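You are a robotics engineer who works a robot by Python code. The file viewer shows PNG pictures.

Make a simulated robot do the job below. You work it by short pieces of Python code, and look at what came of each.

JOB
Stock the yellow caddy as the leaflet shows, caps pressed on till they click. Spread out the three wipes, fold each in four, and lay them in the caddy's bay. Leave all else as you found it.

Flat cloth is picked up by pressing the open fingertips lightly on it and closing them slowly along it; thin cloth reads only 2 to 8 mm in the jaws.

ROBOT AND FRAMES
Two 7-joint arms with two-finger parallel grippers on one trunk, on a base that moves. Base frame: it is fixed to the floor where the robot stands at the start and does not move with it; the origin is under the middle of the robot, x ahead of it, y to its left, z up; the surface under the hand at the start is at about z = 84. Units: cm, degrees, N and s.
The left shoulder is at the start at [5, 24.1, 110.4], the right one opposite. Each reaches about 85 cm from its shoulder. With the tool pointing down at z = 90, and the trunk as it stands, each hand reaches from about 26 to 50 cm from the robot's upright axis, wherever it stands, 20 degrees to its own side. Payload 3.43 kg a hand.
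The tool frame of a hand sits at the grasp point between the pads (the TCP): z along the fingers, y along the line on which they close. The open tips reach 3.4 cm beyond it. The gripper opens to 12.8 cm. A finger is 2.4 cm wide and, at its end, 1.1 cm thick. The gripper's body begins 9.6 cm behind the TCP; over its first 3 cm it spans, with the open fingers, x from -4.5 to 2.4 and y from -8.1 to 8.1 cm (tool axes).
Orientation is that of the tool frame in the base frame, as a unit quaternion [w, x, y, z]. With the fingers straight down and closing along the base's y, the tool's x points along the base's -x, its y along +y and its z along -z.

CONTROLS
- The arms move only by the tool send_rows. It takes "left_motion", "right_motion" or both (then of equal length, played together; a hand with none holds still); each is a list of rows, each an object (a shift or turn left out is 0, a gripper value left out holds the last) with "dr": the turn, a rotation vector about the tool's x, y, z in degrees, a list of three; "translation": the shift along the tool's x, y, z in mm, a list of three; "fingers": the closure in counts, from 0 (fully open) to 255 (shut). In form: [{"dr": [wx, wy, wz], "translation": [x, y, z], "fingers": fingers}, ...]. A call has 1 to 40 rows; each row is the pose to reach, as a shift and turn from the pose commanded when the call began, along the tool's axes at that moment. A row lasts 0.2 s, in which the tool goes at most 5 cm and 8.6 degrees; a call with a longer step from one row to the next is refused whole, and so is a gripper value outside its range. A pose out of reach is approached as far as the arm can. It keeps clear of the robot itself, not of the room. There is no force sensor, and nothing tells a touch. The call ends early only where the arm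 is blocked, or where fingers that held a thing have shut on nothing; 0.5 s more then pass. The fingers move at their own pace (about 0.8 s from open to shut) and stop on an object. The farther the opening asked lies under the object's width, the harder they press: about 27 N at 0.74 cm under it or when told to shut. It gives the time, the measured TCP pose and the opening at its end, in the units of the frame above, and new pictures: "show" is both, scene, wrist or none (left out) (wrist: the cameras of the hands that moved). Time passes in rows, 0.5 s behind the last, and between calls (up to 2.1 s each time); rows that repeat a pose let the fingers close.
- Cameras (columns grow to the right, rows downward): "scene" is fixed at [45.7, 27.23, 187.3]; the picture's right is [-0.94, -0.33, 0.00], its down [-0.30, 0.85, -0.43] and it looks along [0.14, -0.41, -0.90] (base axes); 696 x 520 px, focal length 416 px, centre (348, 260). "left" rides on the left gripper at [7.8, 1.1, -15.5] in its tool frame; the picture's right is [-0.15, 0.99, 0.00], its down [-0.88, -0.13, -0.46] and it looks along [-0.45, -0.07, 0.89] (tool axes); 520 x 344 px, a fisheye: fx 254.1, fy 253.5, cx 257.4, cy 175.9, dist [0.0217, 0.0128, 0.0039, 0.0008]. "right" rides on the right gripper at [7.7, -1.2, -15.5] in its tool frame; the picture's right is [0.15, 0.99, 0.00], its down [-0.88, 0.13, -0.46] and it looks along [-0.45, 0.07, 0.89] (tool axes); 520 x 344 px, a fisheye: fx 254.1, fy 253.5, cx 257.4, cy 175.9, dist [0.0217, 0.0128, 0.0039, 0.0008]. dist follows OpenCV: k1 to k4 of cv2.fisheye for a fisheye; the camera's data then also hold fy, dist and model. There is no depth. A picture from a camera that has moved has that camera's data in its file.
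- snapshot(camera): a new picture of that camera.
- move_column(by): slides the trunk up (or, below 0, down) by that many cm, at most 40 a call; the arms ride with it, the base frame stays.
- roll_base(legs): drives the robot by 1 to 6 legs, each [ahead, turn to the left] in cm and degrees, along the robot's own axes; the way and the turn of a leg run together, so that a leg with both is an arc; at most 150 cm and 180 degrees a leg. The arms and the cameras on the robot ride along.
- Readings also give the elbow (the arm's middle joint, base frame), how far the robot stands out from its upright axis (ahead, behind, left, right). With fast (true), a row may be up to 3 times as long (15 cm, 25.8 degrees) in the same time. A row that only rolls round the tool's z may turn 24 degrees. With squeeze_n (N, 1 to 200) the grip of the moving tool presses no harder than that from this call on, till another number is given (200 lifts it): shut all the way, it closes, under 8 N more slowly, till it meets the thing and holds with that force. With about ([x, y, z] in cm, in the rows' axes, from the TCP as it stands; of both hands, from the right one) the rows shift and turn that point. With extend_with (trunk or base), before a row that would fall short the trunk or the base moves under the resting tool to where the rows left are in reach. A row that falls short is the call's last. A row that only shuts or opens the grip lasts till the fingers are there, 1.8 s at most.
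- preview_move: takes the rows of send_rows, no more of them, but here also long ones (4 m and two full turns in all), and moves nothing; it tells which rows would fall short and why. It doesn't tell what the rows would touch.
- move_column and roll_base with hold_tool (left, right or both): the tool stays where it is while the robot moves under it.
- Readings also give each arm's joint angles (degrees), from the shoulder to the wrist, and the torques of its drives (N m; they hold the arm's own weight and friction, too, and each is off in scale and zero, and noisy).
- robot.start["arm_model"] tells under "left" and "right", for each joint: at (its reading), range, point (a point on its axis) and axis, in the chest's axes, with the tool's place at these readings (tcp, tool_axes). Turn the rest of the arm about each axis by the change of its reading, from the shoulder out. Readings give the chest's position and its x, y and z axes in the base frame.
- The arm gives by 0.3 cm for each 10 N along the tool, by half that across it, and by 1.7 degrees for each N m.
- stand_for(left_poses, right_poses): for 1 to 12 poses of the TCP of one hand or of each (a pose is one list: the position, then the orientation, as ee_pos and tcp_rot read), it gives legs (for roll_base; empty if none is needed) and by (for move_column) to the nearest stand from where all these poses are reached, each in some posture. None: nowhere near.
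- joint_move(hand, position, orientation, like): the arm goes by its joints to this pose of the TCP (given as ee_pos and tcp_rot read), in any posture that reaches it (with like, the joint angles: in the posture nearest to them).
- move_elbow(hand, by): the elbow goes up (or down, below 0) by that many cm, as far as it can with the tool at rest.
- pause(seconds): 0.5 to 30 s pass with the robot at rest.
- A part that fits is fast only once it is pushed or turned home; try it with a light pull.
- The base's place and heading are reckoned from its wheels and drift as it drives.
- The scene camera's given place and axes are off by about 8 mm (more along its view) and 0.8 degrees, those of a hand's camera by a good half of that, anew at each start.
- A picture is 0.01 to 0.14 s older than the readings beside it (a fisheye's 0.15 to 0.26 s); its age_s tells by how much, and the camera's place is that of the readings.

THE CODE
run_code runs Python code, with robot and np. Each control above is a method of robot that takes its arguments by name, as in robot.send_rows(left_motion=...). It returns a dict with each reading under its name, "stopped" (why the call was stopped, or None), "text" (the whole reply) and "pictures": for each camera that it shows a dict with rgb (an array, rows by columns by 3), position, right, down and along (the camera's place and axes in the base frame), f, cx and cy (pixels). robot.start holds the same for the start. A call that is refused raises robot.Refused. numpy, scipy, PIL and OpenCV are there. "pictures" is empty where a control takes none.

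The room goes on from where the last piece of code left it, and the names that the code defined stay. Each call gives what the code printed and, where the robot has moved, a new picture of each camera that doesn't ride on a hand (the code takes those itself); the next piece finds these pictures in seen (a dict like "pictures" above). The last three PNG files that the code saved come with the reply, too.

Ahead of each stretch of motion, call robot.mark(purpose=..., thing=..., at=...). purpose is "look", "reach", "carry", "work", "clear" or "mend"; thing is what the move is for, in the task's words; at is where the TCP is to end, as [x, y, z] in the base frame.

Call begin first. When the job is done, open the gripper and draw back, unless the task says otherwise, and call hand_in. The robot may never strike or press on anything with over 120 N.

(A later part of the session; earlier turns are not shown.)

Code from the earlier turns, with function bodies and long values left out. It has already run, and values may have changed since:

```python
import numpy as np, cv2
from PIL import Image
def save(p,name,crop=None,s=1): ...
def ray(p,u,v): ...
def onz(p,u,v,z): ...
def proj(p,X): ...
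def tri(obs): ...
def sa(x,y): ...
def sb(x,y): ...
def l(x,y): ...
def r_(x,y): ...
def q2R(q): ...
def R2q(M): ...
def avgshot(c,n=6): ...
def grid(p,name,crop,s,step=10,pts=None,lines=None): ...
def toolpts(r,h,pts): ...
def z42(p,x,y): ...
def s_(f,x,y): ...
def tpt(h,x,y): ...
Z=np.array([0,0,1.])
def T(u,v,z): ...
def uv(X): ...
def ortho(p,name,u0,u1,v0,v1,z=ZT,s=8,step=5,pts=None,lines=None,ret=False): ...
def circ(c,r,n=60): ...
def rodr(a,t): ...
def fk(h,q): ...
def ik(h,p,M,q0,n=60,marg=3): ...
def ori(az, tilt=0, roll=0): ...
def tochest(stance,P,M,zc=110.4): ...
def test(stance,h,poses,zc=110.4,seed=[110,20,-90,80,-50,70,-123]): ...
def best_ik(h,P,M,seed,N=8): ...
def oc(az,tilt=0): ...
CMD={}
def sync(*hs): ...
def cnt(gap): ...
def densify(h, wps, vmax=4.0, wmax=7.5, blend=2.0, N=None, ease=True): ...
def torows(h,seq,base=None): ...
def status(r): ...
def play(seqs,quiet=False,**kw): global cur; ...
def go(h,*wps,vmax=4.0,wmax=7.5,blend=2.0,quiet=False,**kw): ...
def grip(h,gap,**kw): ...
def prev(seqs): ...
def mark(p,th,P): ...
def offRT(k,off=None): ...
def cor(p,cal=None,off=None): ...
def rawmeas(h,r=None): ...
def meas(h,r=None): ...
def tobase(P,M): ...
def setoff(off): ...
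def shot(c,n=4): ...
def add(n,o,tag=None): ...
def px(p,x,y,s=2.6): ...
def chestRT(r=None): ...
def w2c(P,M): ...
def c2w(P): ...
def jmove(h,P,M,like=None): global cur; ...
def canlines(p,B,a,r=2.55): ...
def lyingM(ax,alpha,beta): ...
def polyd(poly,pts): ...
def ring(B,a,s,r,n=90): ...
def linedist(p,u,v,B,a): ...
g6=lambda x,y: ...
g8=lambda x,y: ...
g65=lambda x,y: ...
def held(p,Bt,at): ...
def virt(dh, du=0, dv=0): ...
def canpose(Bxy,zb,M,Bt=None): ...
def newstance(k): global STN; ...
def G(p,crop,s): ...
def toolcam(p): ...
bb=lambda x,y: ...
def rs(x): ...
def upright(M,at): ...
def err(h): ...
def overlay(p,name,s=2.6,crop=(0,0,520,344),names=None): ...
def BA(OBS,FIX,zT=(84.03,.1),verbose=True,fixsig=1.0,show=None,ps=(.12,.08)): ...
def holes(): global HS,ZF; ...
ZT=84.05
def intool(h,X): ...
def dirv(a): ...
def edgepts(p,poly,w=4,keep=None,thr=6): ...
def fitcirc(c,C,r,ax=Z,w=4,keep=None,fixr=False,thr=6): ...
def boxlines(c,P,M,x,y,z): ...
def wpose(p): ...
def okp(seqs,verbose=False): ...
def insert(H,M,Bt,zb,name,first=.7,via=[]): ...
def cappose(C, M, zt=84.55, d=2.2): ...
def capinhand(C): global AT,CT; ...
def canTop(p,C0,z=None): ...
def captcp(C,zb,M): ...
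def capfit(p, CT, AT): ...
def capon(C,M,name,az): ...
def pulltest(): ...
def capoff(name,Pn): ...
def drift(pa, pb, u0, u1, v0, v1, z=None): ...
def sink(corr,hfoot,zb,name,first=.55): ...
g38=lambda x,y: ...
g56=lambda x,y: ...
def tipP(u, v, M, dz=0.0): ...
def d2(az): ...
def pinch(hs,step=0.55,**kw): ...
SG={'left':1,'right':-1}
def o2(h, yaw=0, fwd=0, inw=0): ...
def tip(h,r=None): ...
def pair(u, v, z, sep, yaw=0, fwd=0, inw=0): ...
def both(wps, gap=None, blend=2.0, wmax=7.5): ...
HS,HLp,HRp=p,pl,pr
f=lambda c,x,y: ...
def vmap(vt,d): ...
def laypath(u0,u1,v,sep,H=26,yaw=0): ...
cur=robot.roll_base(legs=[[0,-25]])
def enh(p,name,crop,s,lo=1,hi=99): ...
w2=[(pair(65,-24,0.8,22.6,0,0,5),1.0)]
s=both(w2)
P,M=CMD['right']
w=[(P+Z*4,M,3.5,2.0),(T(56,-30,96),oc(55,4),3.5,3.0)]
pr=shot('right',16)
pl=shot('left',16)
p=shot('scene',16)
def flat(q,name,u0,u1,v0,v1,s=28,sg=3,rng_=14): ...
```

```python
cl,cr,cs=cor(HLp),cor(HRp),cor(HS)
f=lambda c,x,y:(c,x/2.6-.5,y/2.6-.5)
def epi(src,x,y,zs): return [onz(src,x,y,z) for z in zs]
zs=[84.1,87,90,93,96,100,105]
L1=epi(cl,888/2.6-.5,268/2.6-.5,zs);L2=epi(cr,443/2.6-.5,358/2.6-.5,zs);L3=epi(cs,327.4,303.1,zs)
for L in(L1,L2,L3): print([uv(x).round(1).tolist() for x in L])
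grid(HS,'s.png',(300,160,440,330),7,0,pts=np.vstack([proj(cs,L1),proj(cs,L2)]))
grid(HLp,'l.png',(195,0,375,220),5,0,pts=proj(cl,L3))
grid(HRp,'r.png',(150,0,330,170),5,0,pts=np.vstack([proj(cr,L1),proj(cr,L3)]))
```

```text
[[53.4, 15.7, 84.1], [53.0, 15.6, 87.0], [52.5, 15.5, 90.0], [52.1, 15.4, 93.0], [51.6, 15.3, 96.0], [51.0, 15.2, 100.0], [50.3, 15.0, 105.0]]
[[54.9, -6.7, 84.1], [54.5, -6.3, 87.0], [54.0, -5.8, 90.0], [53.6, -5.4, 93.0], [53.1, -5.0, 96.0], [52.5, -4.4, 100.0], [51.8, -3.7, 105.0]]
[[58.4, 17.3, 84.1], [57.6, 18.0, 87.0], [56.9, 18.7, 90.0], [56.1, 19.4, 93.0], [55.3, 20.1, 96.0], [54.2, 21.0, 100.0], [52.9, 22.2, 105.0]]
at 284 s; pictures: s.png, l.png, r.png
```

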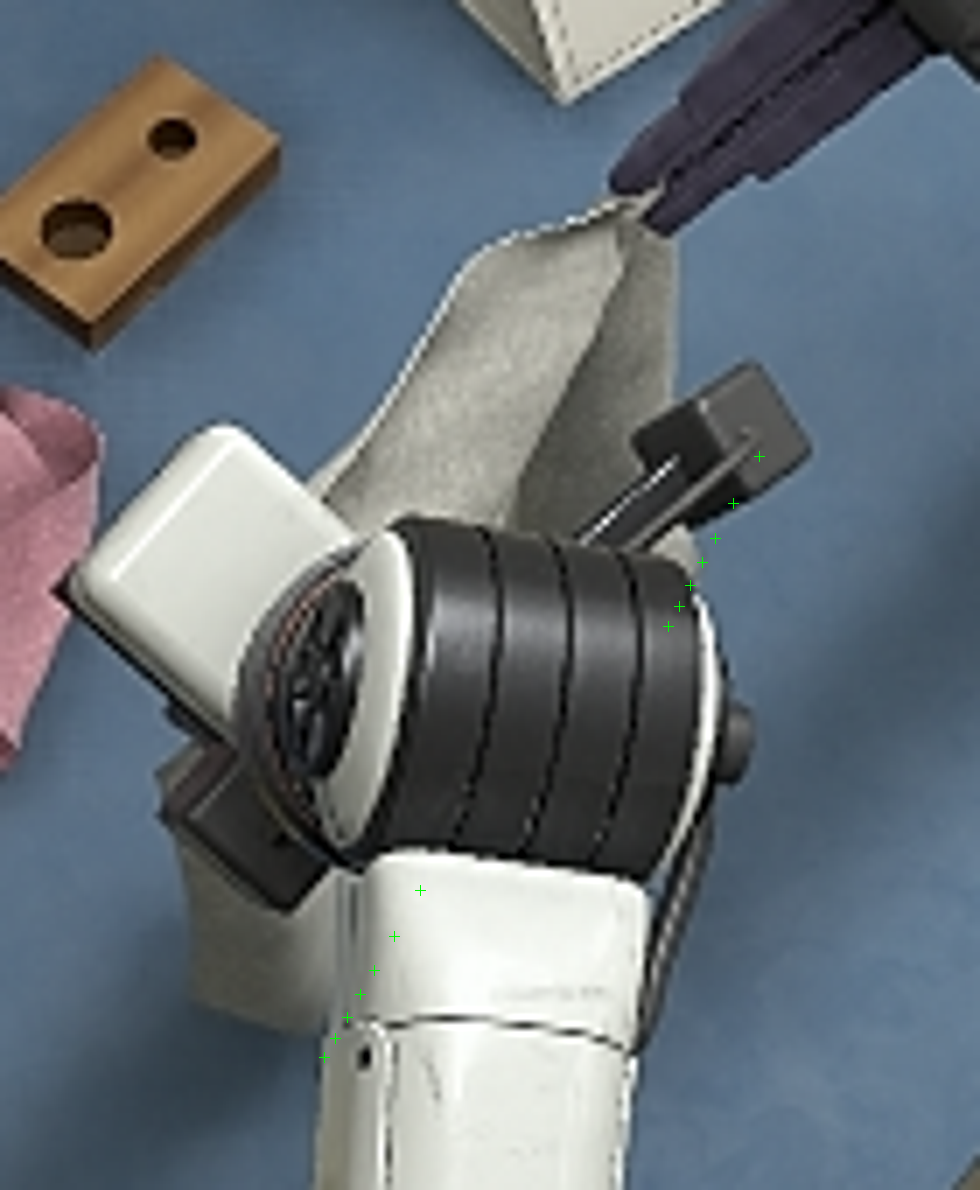

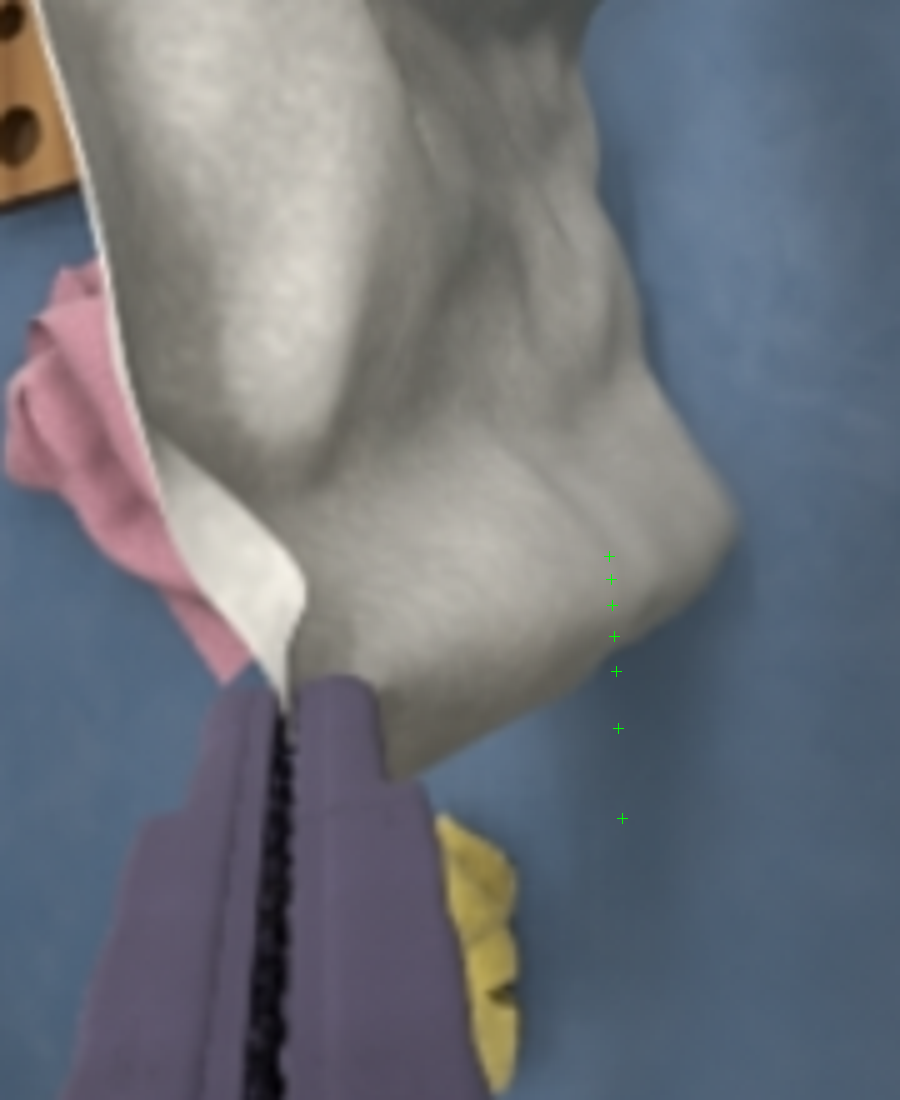

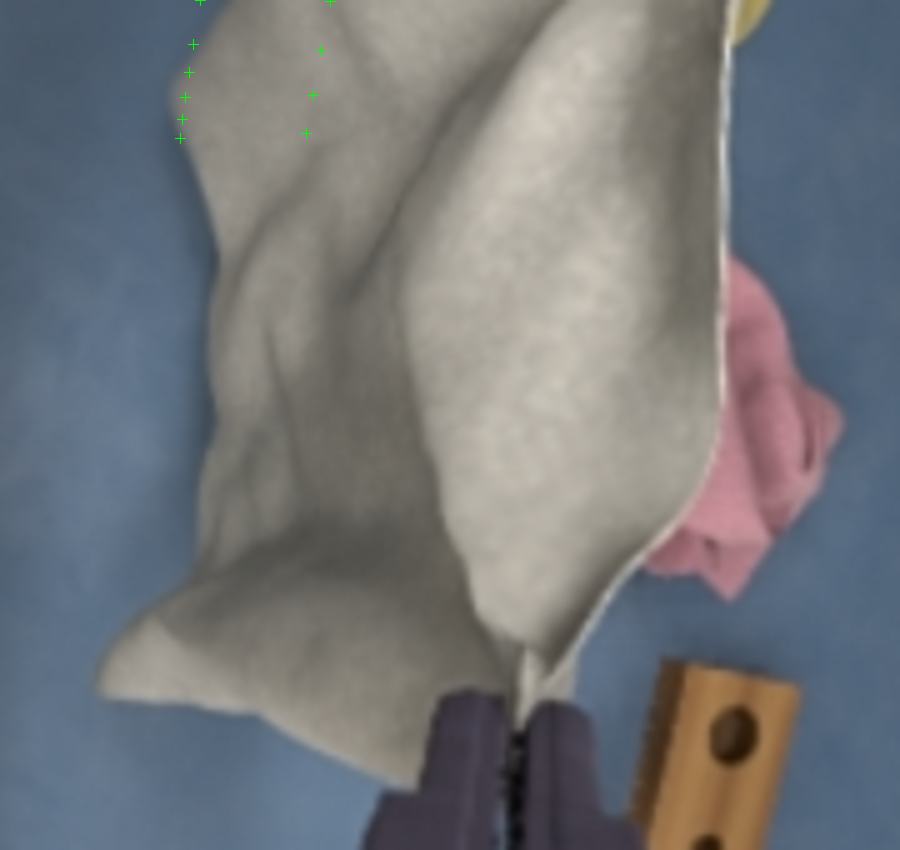

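```python
for az,tl,PP in[(25,35,(36,-35,93)),(35,35,(36,-36,93)),(20,25,(36,-35,93))]:
    M=ori(az,tl);w=[(T(46,-30,97),oc(120,5),3.5,3.0),(T(*PP),M,3.5,2.5)]
    print(az,tl,okp({'right':densify('right',w)}));test((11.3,4.25,-17),'right',{'a':(T(*PP),M)},seed=[110,60,-100,120,-70,70,-130])
```

```text
23 right hand would fall short: row 22, 23 (row 22: joint 7 at its end (1 is at the shoulder); short by 1.0 cm and 7.0 degrees; another posture of the arm reaches the last p
25 35 False
a        err 4.6 [  21.  116.  -30.  141.  -95.   32. -169.] elbow z 130 margin 3
   24 right hand would fall short: row 21, 22, 23, 24 (row 21: joint 7 at its end (1 is at the shoulder); short by 0.5 cm and 4.0 degrees; another posture of the arm reaches th
35 35 False
a        err 0.7 [  -1.  144.  -31.  132. -161.  -26. -100.] elbow z 135 margin 3
20 25 True
a        err 0.8 [ 157.   97. -143.  139.  -89.   80. -169.] elbow z 108 margin 3
at 284 s; pictures: scene
```

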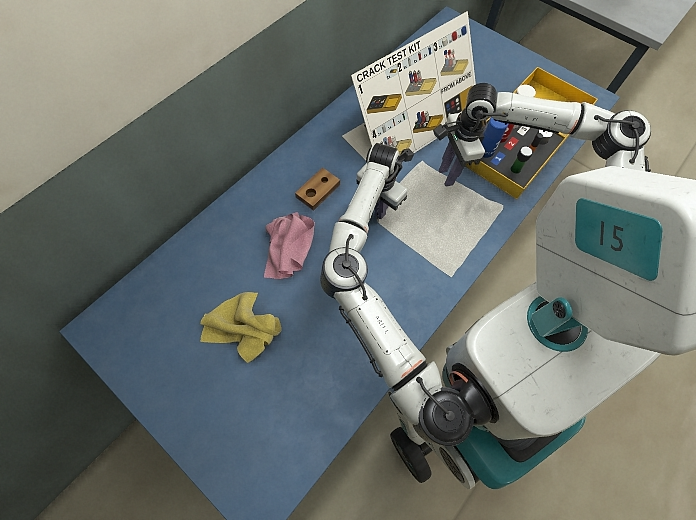

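```python
M=ori(0,22);w=[(T(46,-30,96),oc(110,3),5,3.0),(T(38.5,-34,91),M,9,2.5)]
assert okp({'right':densify('right',w)})
mark('look','grey wipe',w[-1][0])
go('right',*w)
pr=shot('right',8);save(pr,'r.png',None,2.6);enh(pr,'a.png',(130,60,400,220),5)
```

```text
t 287.8 stopped None
  left [ 65.   -12.46  88.25] err [ 0.   -0.06  0.01] 0.2deg gap 0.22 [ 95.   5. -96.  58. -82.  83. -20.]
  right [ 38.54 -34.04  91.  ] err [ 0.04 -0.04  0.  ] 0.2deg gap 9.02 [ 105.   82.  -99.  138.  -98.   75. -140.]
at 288 s; pictures: scene, r.png, a.png
```

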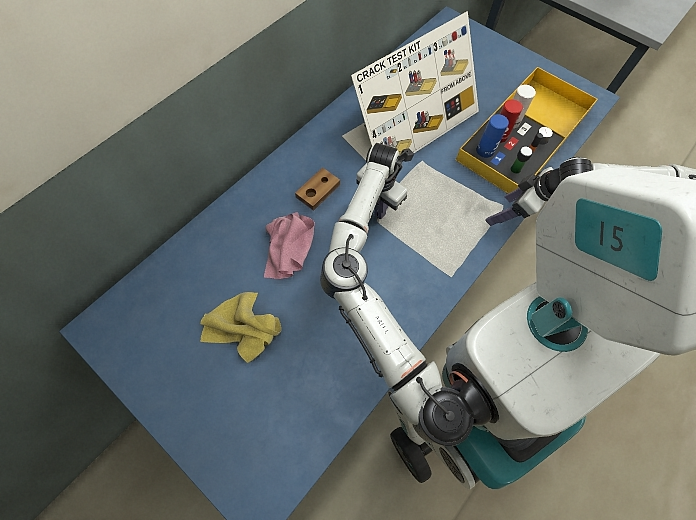

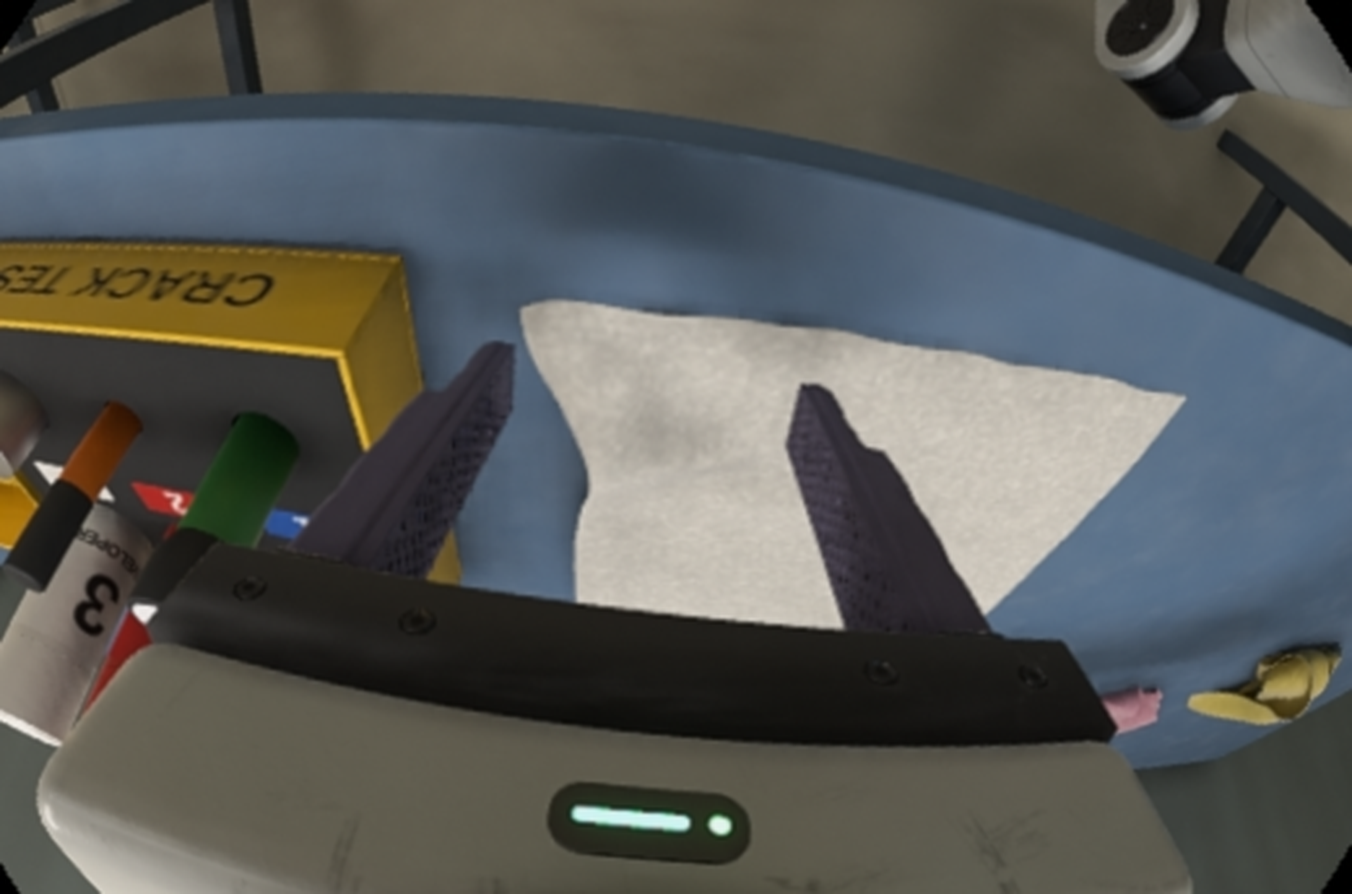

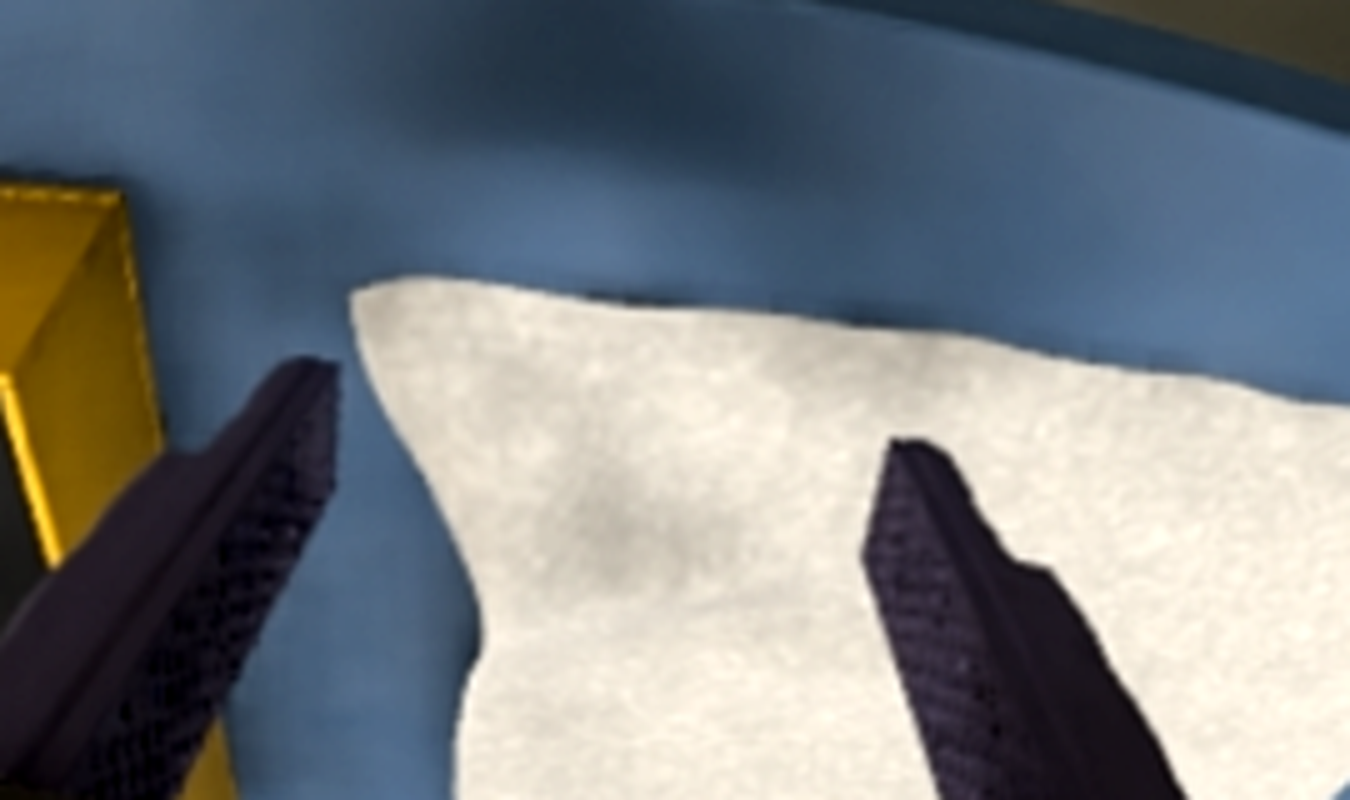

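```python
c=cor(pr)
for x,y in[(521,310),(1186,398),(545,299),(588,470),(575,600)]: print(uv(onz(c,x/2.6-.5,y/2.6-.5,ZT+.15)))
Cc=uv(onz(c,521/2.6-.5,310/2.6-.5,ZT+.15))[:2];Dc=np.array([38.3,-10.4])
gC=Cc+np.array([0.9,1.8]);gD=Dc+np.array([1.1,-1.6])
ML=o2('left',0,0,3);MR=o2('right',0,0,2)
P,M=CMD['left']
wl=[(P+Z*4,M,3.5,2.0),(tipP(*gD,ML,5),ML,3.6,3.0),(tipP(*gD,ML,1.5),ML,3.6,1.2)]
wr=[(tipP(*gC,MR,4),MR,3.6,1.5),(tipP(*gC,MR,1.5),MR,3.6,1.0)]
sl=densify('left',wl);sr=densify('right',wr)
print(len(sl),len(sr),okp({'left':sl,'right':sr}))
```

```text
[ 39.86 -39.14  84.2 ]
[ 38.33 -10.75  84.2 ]
[ 39.24 -38.26  84.2 ]
[ 48.46 -36.32  84.2 ]
[ 61.16 -36.71  84.2 ]
16 17 True
at 288 s; pictures: scene
```

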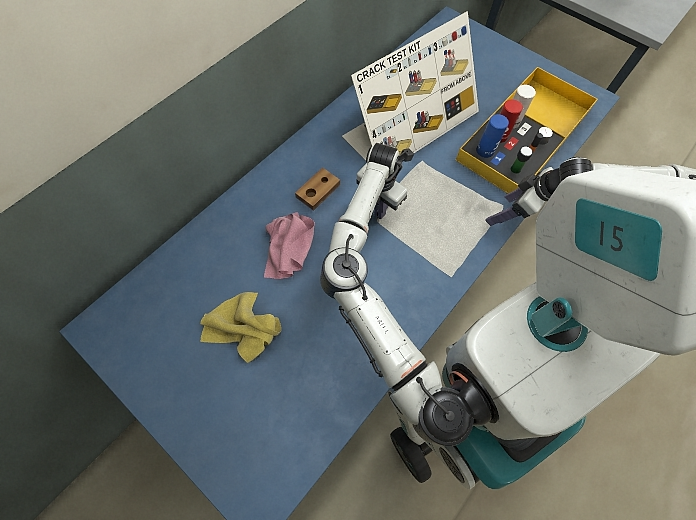

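```python
gC=np.array([40.3,-37.3])
wr=[(tipP(*gC,MR,4),MR,3.6,1.5),(tipP(*gC,MR,1.5),MR,3.6,1.0)]
mark('mend','grey wipe',wl[-1][0])
grip('left',3.5,quiet=True)
play({'left':densify('left',wl),'right':densify('right',wr)})
pl=shot('left');pr=shot('right')
def tips(h,gap=None):
    # outlines of both fingertips on the table, if the hand sank straight down
    P,M=meas(h);gp=gap or cur[h+'_finger_gap'];L=[]
    for sg in(1,-1):
        L.append([uv(P+3.4*M[:,2]+a*M[:,0]+sg*b*M[:,1])[:2] for a,b in[(-1.2,gp/2),(1.2,gp/2),(1.2,gp/2+1.1),(-1.2,gp/2+1.1),(-1.2,gp/2)]])
    return L
def local(h,p,name,r=7,s=45,z=ZT+.12):
    t=tip(h);ortho(cor(p),name,t[0]-r,t[0]+r,t[1]-r,t[1]+r,z=z,s=s,step=1,lines=tips(h))
def side(names,out):
    ims=[Image.open(n) for n in names];im=Image.new('RGB',(sum(i.width for i in ims),max(i.height for i in ims)));x=0
    for i in ims: im.paste(i,(x,0));x+=i.width
    im.save(out)
local('left',pl,'a.png');local('right',pr,'b.png');side(['a.png','b.png'],'ab.png')
save(pl,'l.png',None,2);save(pr,'r.png',None,2)
```

```text
t 292.9 stopped None
  left [ 39.42 -11.83  89.  ] err [ 0.02 -0.   -0.01] 0.3deg gap 3.5 [102.   4. -96. 106. -82.  79.  29.]
  right [ 40.33 -37.56  89.03] err [ 0.03 -0.15  0.04] 0.2deg gap 3.5 [ 104.   67. -102.  114.  -83.   88.  -62.]
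at 293 s; pictures: scene, ab.png, l.png, r.png
```

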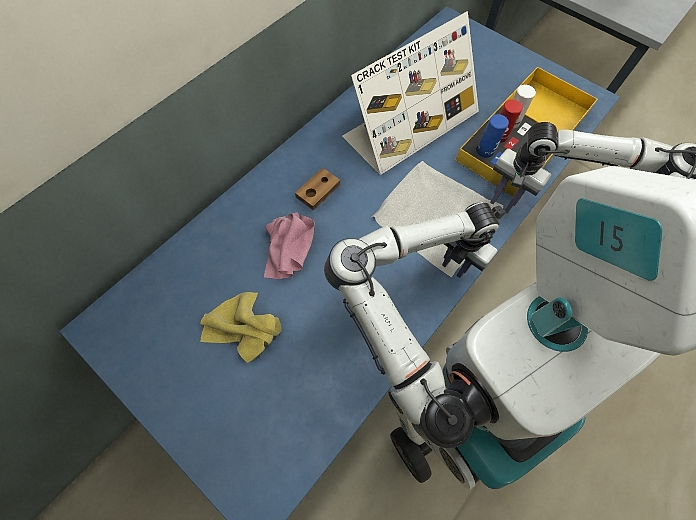

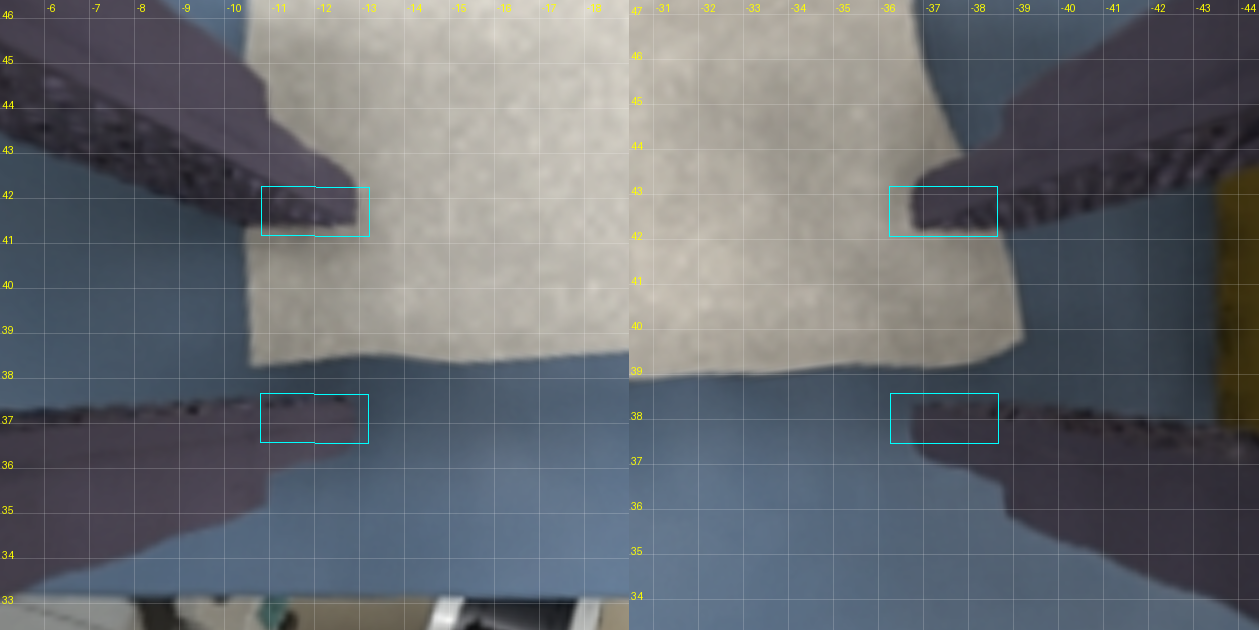

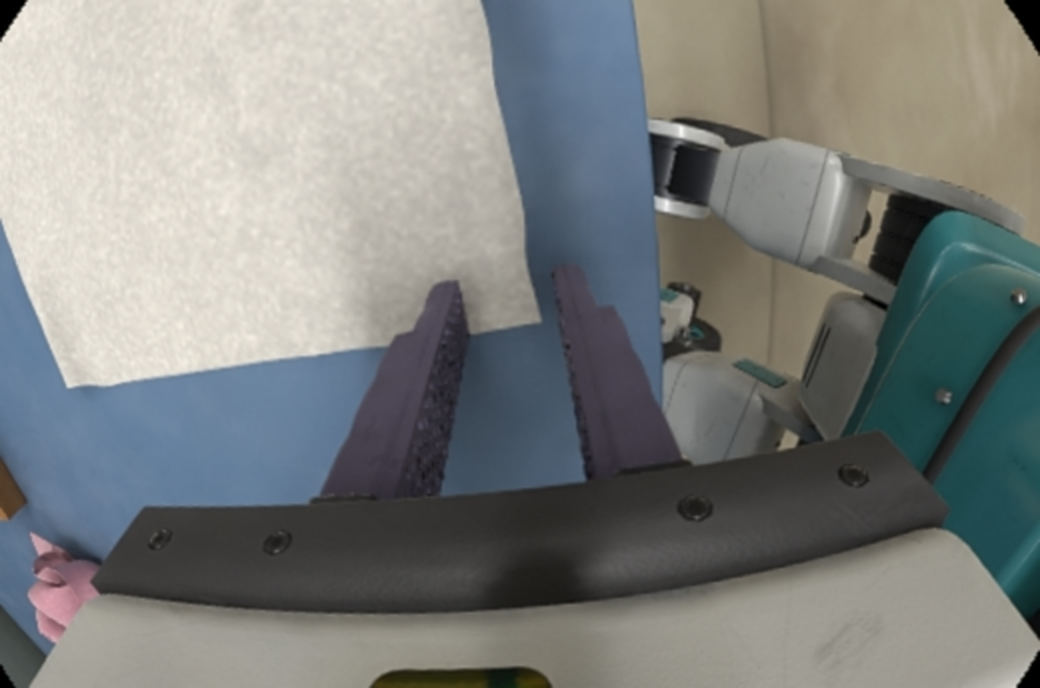

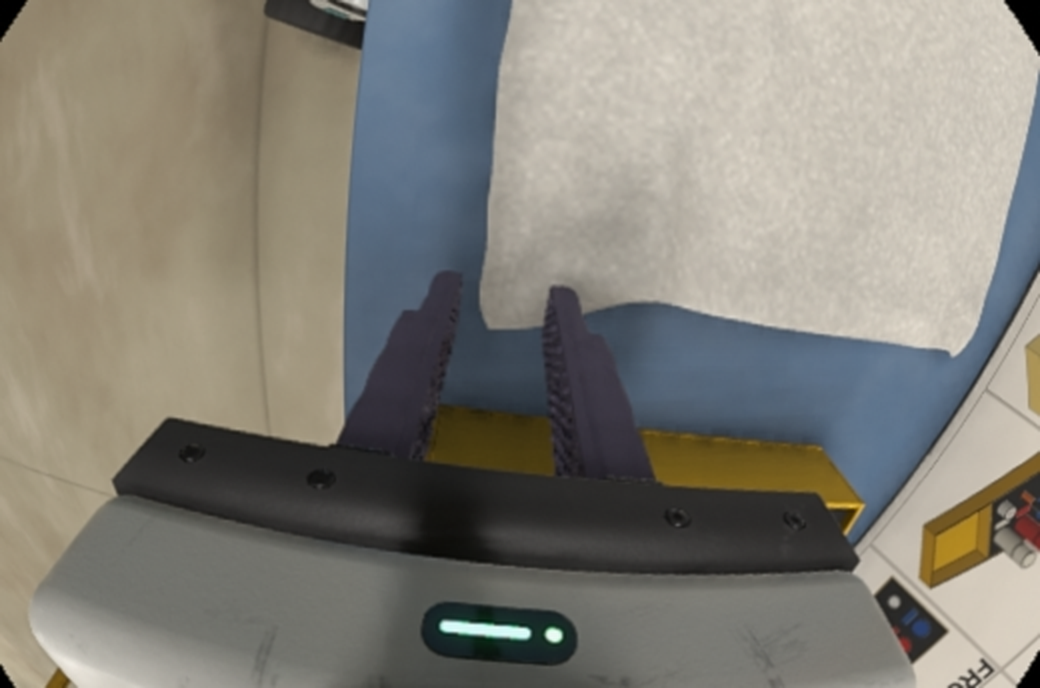

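```python
def press(hs,dz=-0.15,shift=None):
    hs=[hs] if isinstance(hs,str) else hs;seqs={}
    for h in hs:
        P,M=CMD[h];t=uv(P+3.4*M[:,2])[:2]+(np.array(shift[h]) if shift and h in shift else 0)
        seqs[h]=densify(h,[(tipP(*t,M,dz),M,None,0.6)],blend=1.2)
    return play(seqs)
mark('reach','grey wipe',tipP(*gC,MR))
press(['left','right'],shift={'left':(0.1,0),'right':(0,0.1)})
assert all(0.08<err(h)[2]<0.45 for h in SG)
pinch(['left','right'])
pl=shot('left');pr=shot('right');p=shot('scene')
save(pl,'l.png',None,2);save(pr,'r.png',None,2)
ortho(cor(pl),'a.png',34,72,-26,-5,z=ZT+.1,s=24);ortho(cor(pr),'b.png',34,72,-43,-22,z=ZT+.1,s=24);ortho(cor(p),'c.png',34,72,-43,-5,z=ZT+.1,s=24);side(['a.png','b.png','c.png'],'ab.png')
```

```text
t 294.1 stopped None
  left [ 39.47 -11.84  87.56] err [-0.03 -0.02  0.2 ] 0.3deg gap 3.5 [100.   3. -97. 106. -83.  78.  30.]
  right [ 40.32 -37.41  87.57] err [ 0.02 -0.09  0.23] 0.3deg gap 3.5 [ 104.   67. -105.  114.  -84.   85.  -61.]
t 306.5 stopped None
  left [ 39.47 -12.    87.56] err [-0.03 -0.03  0.19] 0.2deg gap 0.22 [101.   3. -97. 106. -83.  78.  30.]
  right [ 40.39 -37.26  87.57] err [ 0.09 -0.09  0.22] 0.4deg gap 0.0 [ 104.   67. -105.  115.  -85.   85.  -61.]
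at 307 s; pictures: scene, b.png, c.png, ab.png
```

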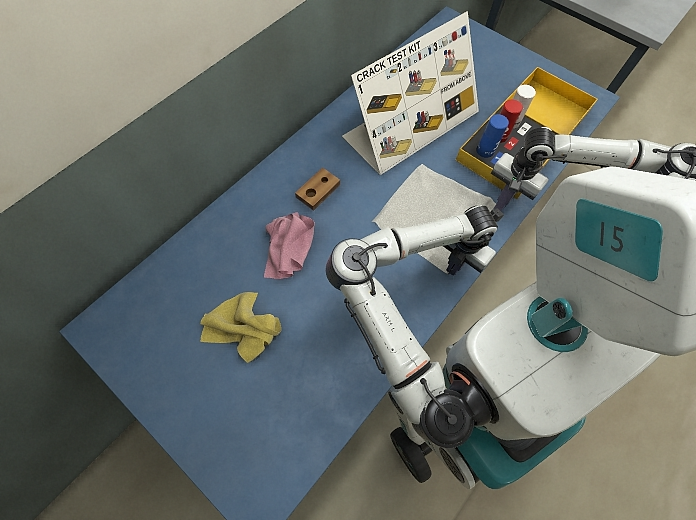

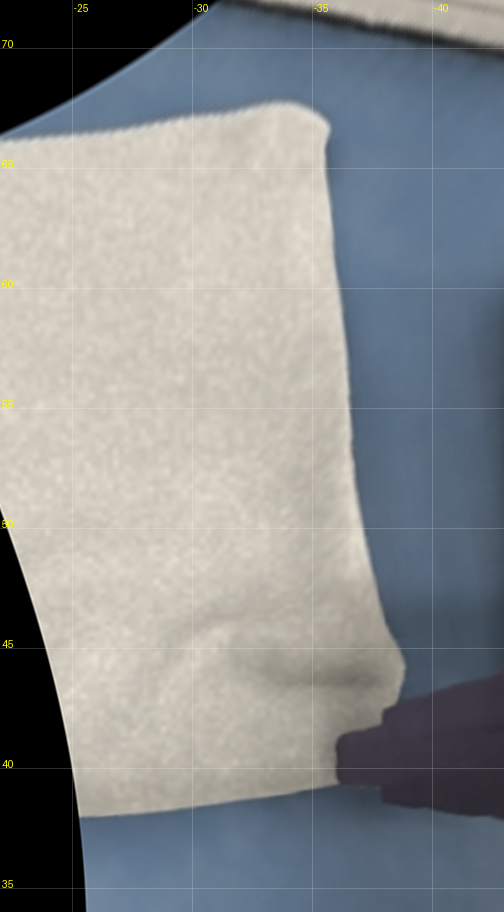

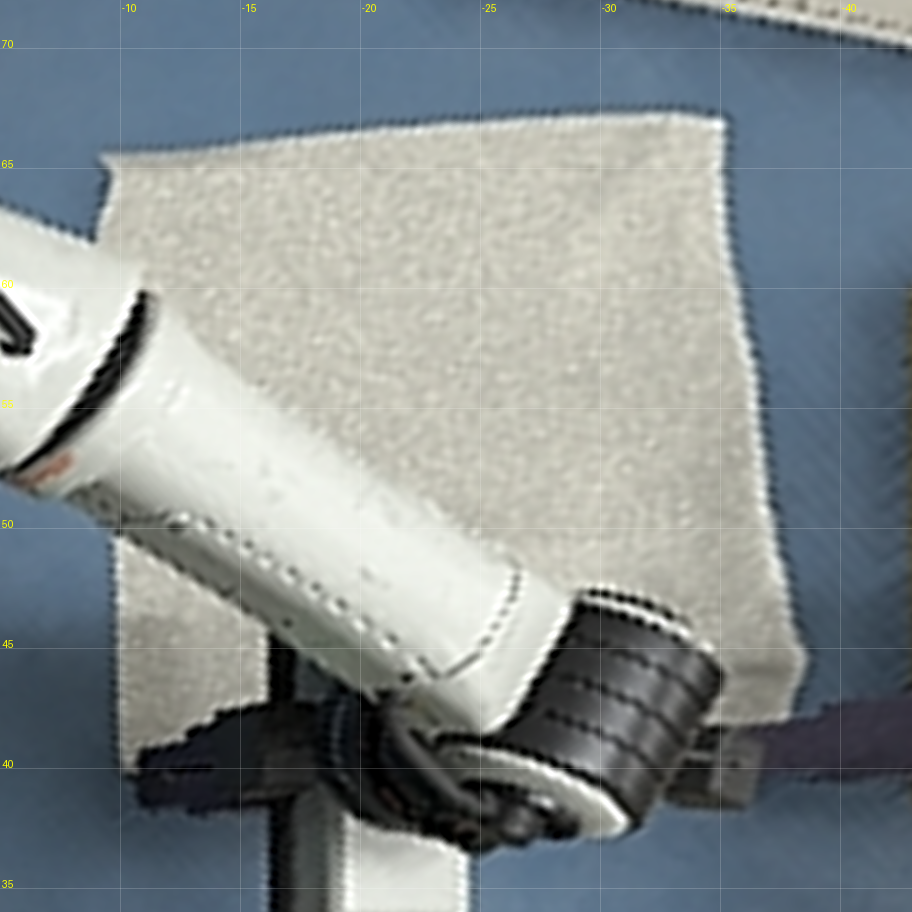

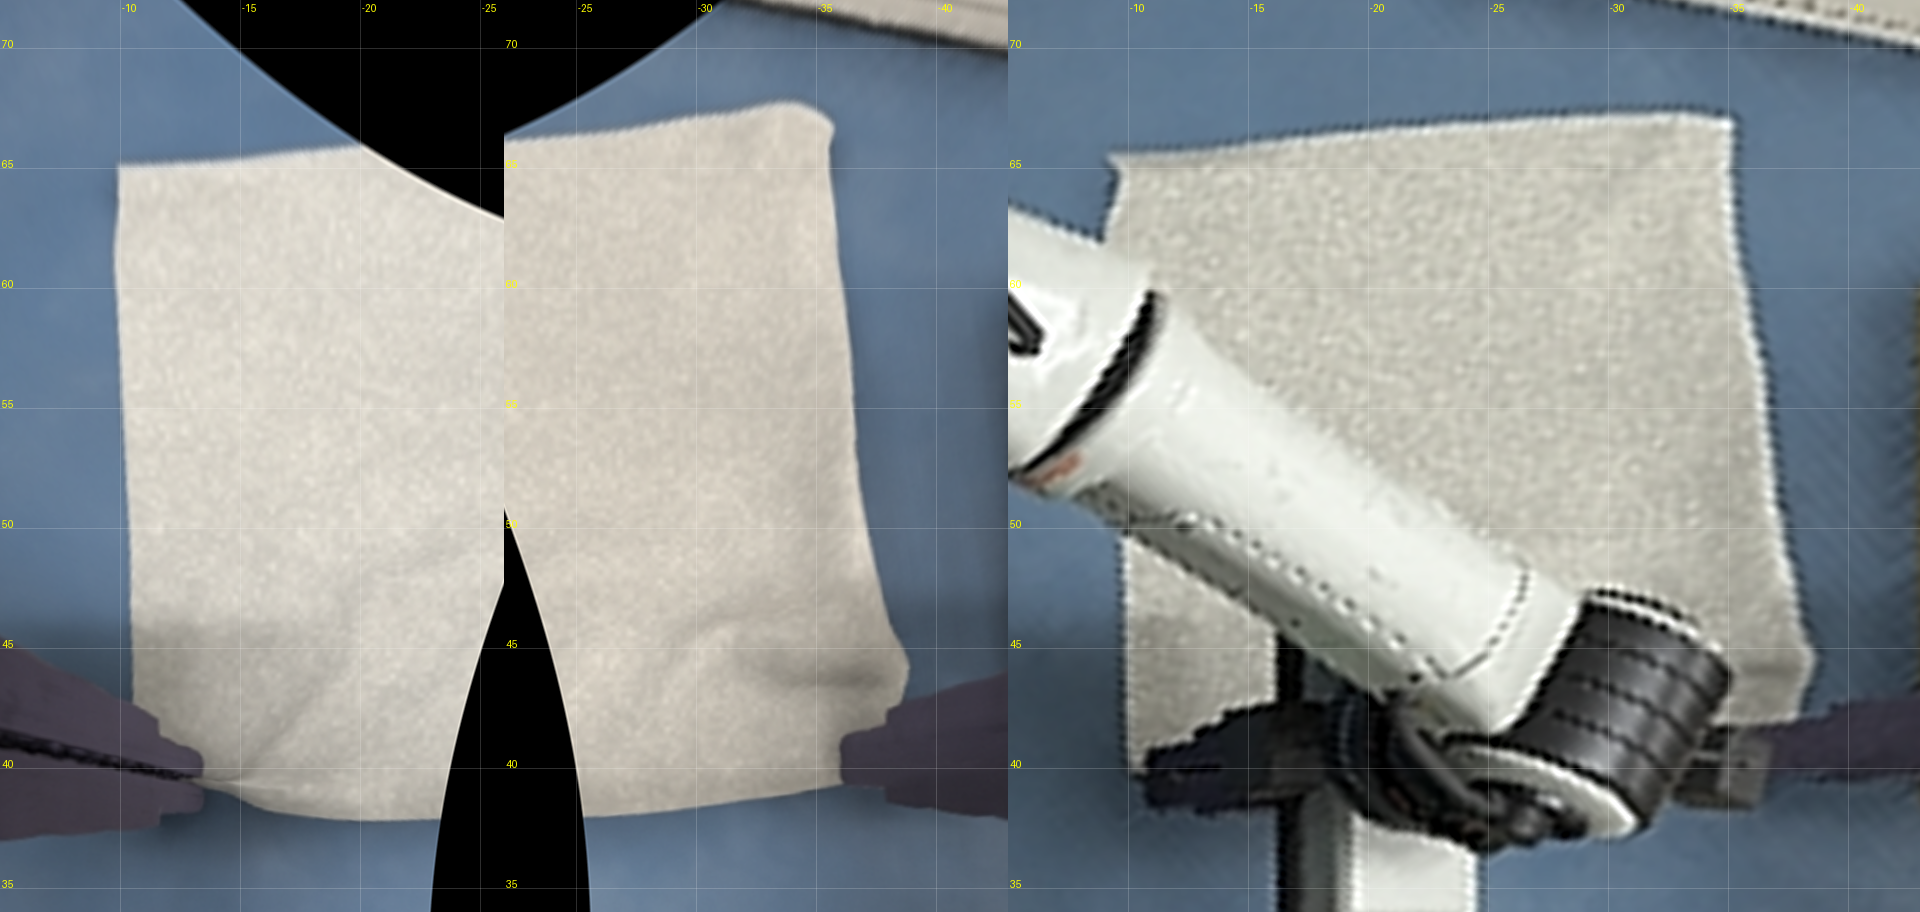

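```python
pr=shot('right',8);pl=shot('left',8)
save(pr,'r.png',None,2.6);enh(pr,'a.png',(200,30,400,190),6);enh(pl,'b.png',(120,0,320,190),6)
print(cur['text'])
```

```text
t: 306.5
left_ee_pos: [31.89, -25.72, 87.56]
left_tcp_rot: [-0.02, -0.56, 0.828, -0.016]
left_finger_gap: 0.22
left_joint angles: [100.6, 2.8, -97.4, 105.9, -83.3, 78.2, 29.8]
left_joint torques: [9.55, -0.29, 6.17, -0.43, 0.23, -0.15, 0.01]
left_elbow: [54.2, -4.6, 115.7]
right_ee_pos: [23.35, -49.51, 87.57]
right_tcp_rot: [-0.006, 0.828, 0.56, 0.014]
right_finger_gap: 0.0
right_joint angles: [104.0, 67.0, -105.0, 114.7, -84.6, 84.7, -60.9]
right_joint torques: [8.2, -1.59, 5.22, -0.38, 0.22, -0.12, -0.07]
right_elbow: [-7.0, -52.0, 113.2]
left joints allow a turn about the tool's z of: [200.0, -160.0]
right joints allow a turn about the tool's z of: [230.0, -110.0]
trunk travel left (down, up): [-27.4, 12.7]
robot x, y, heading: [12.07, 0.11, -39.8]
stands out: [47.0, 28.0, 30.0, 58.0]
chest position: [11.7, -0.08, 110.3]
chest axes: [[0.7709, -0.6369, 0.0005], [0.6369, 0.7709, -0.0003], [-0.0002, 0.0006, 1.0]]
at 307 s; pictures: r.png, a.png, b.png
```

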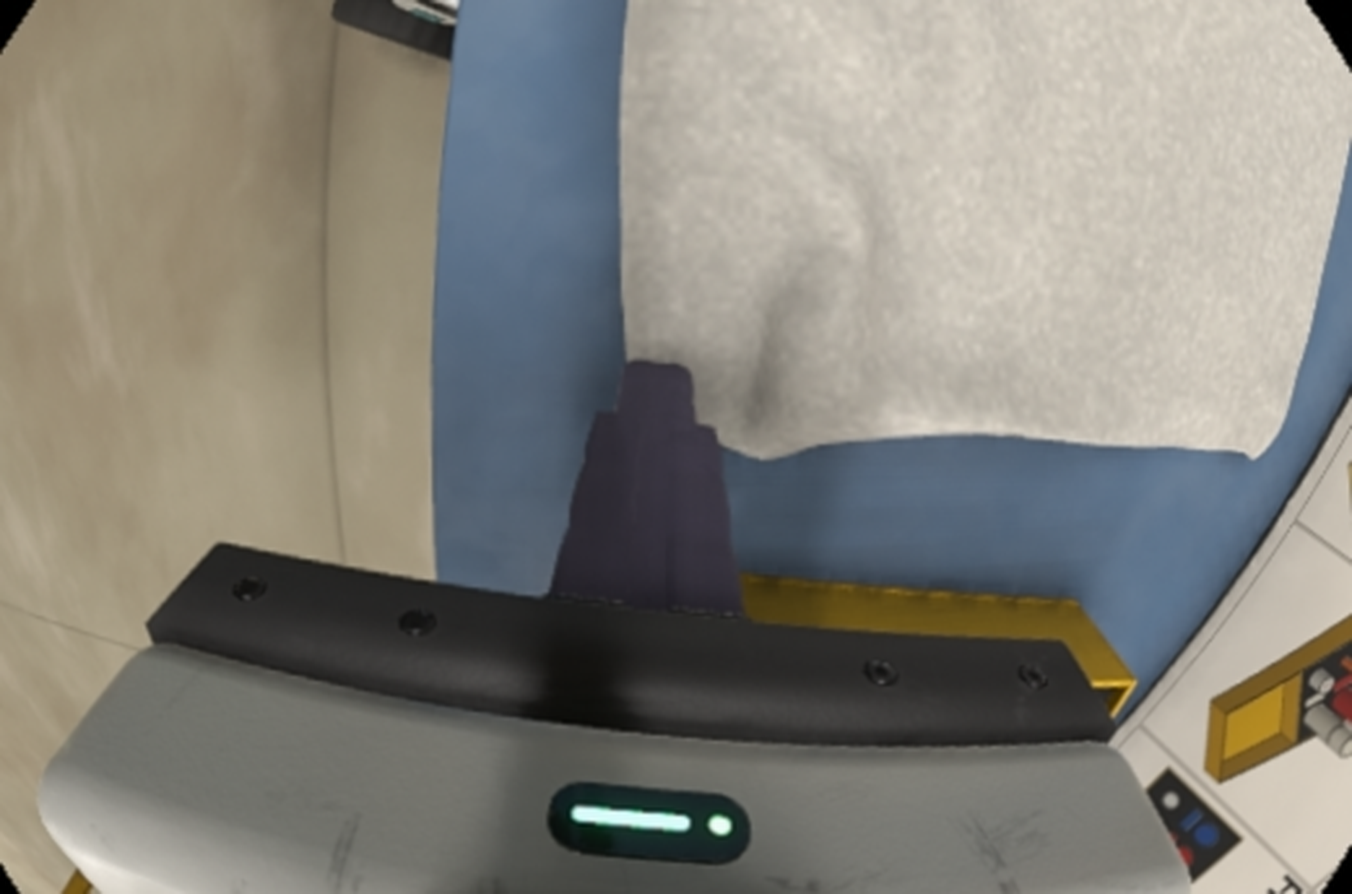

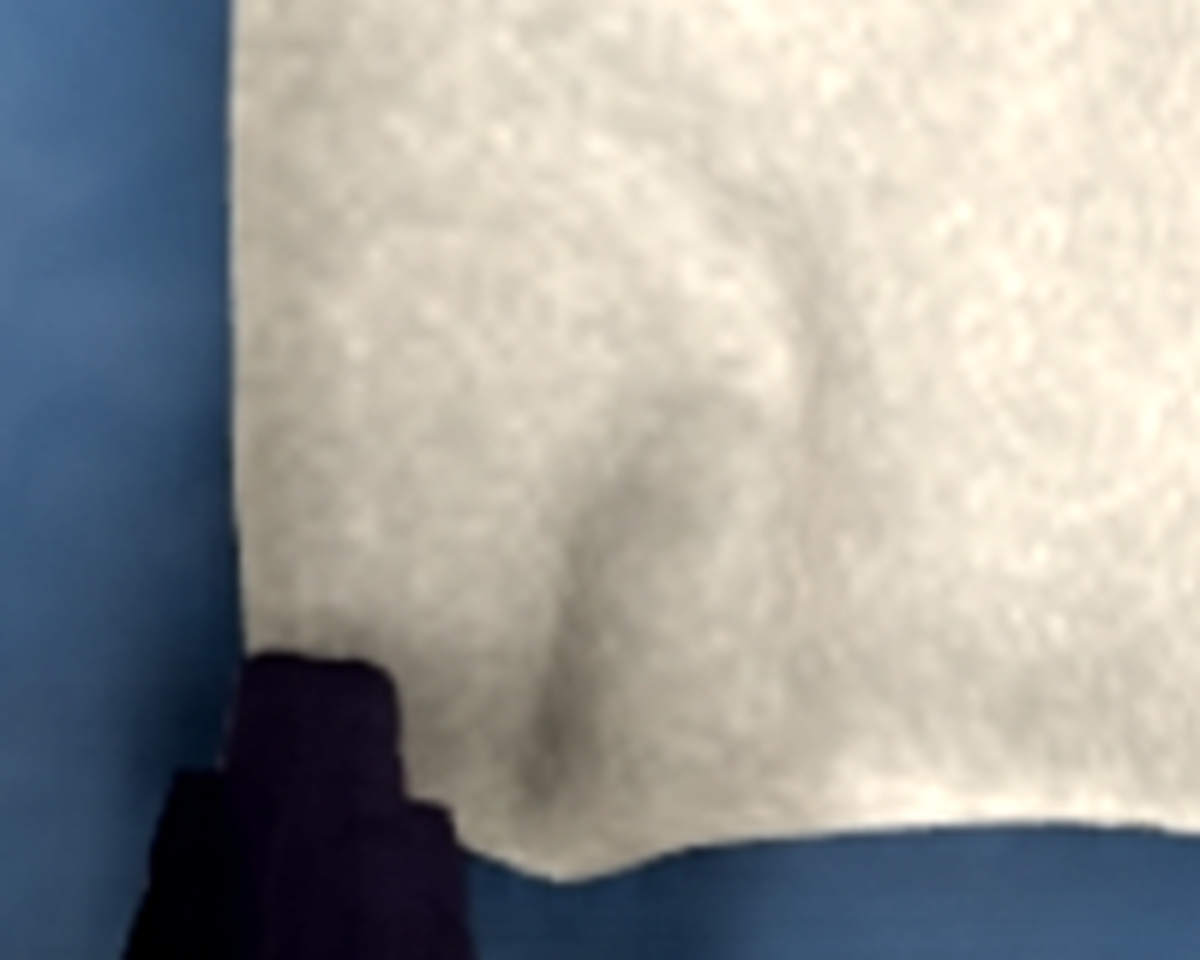

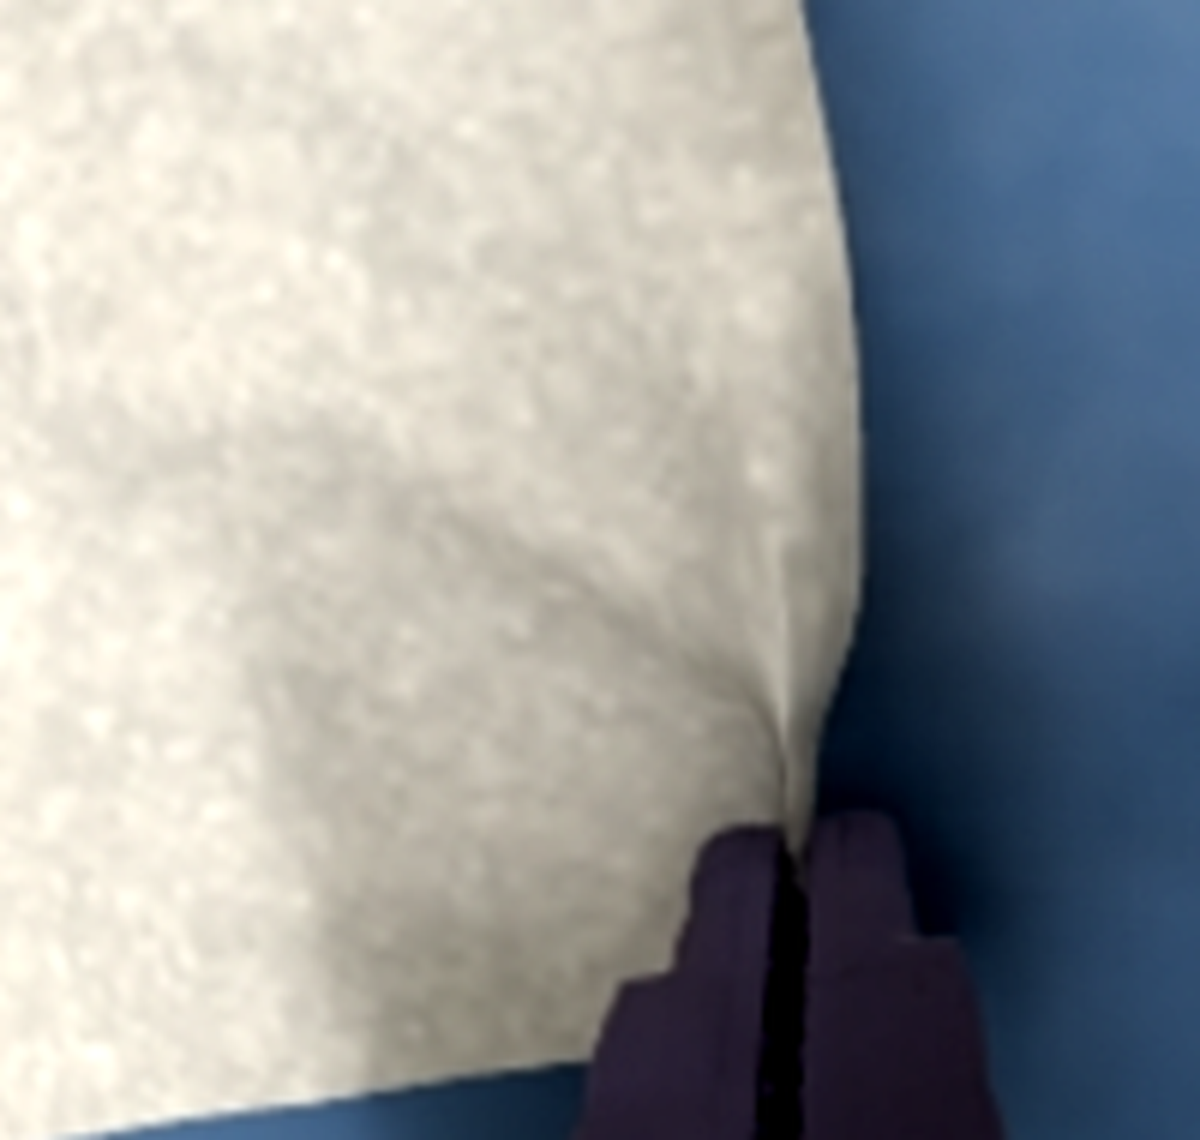

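```python
def pinch(hs,step=0.55,**kw):
    hs=[hs] if isinstance(hs,str) else hs
    seqs={};n=max(3,int(round((max(cur[h+'_finger_gap'] for h in hs)-0.9)/step)))
    for h in hs:
        a=cur[h+'_finger_gap'];P,M=CMD[h];gs=np.linspace(a,0.9,n+1)[1:]
        seqs[h]=[(P+M[:,0]*0.06*(i+1),M,cnt(x)) for i,x in enumerate(gs)]
        seqs[h]+=[(seqs[h][-1][0],M,255)]
    return play(seqs,**kw)
gC=np.array([40.6,-36.5]);MR=o2('right',0,0,0.5)
mark('mend','grey wipe',tipP(*gC,MR))
P,M=CMD['right']
go('right',(P+Z*1.5,M,0,0.8),(tipP(*gC,MR,1.6),MR,4.6,0.3),blend=1)
pr=shot('right');local('right',pr,'a.png')
```

```text
t 308.1 stopped None
  left [ 39.48 -12.01  87.56] err [-0.02 -0.03  0.19] 0.2deg gap 0.22 [101.   3. -97. 106. -83.  78.  30.]
  right [ 40.63 -36.63  89.07] err [ 0.03 -0.1   0.01] 0.4deg gap 4.62 [ 105.   65. -104.  115.  -84.   88.  -59.]
at 308 s; pictures: scene, a.png
```

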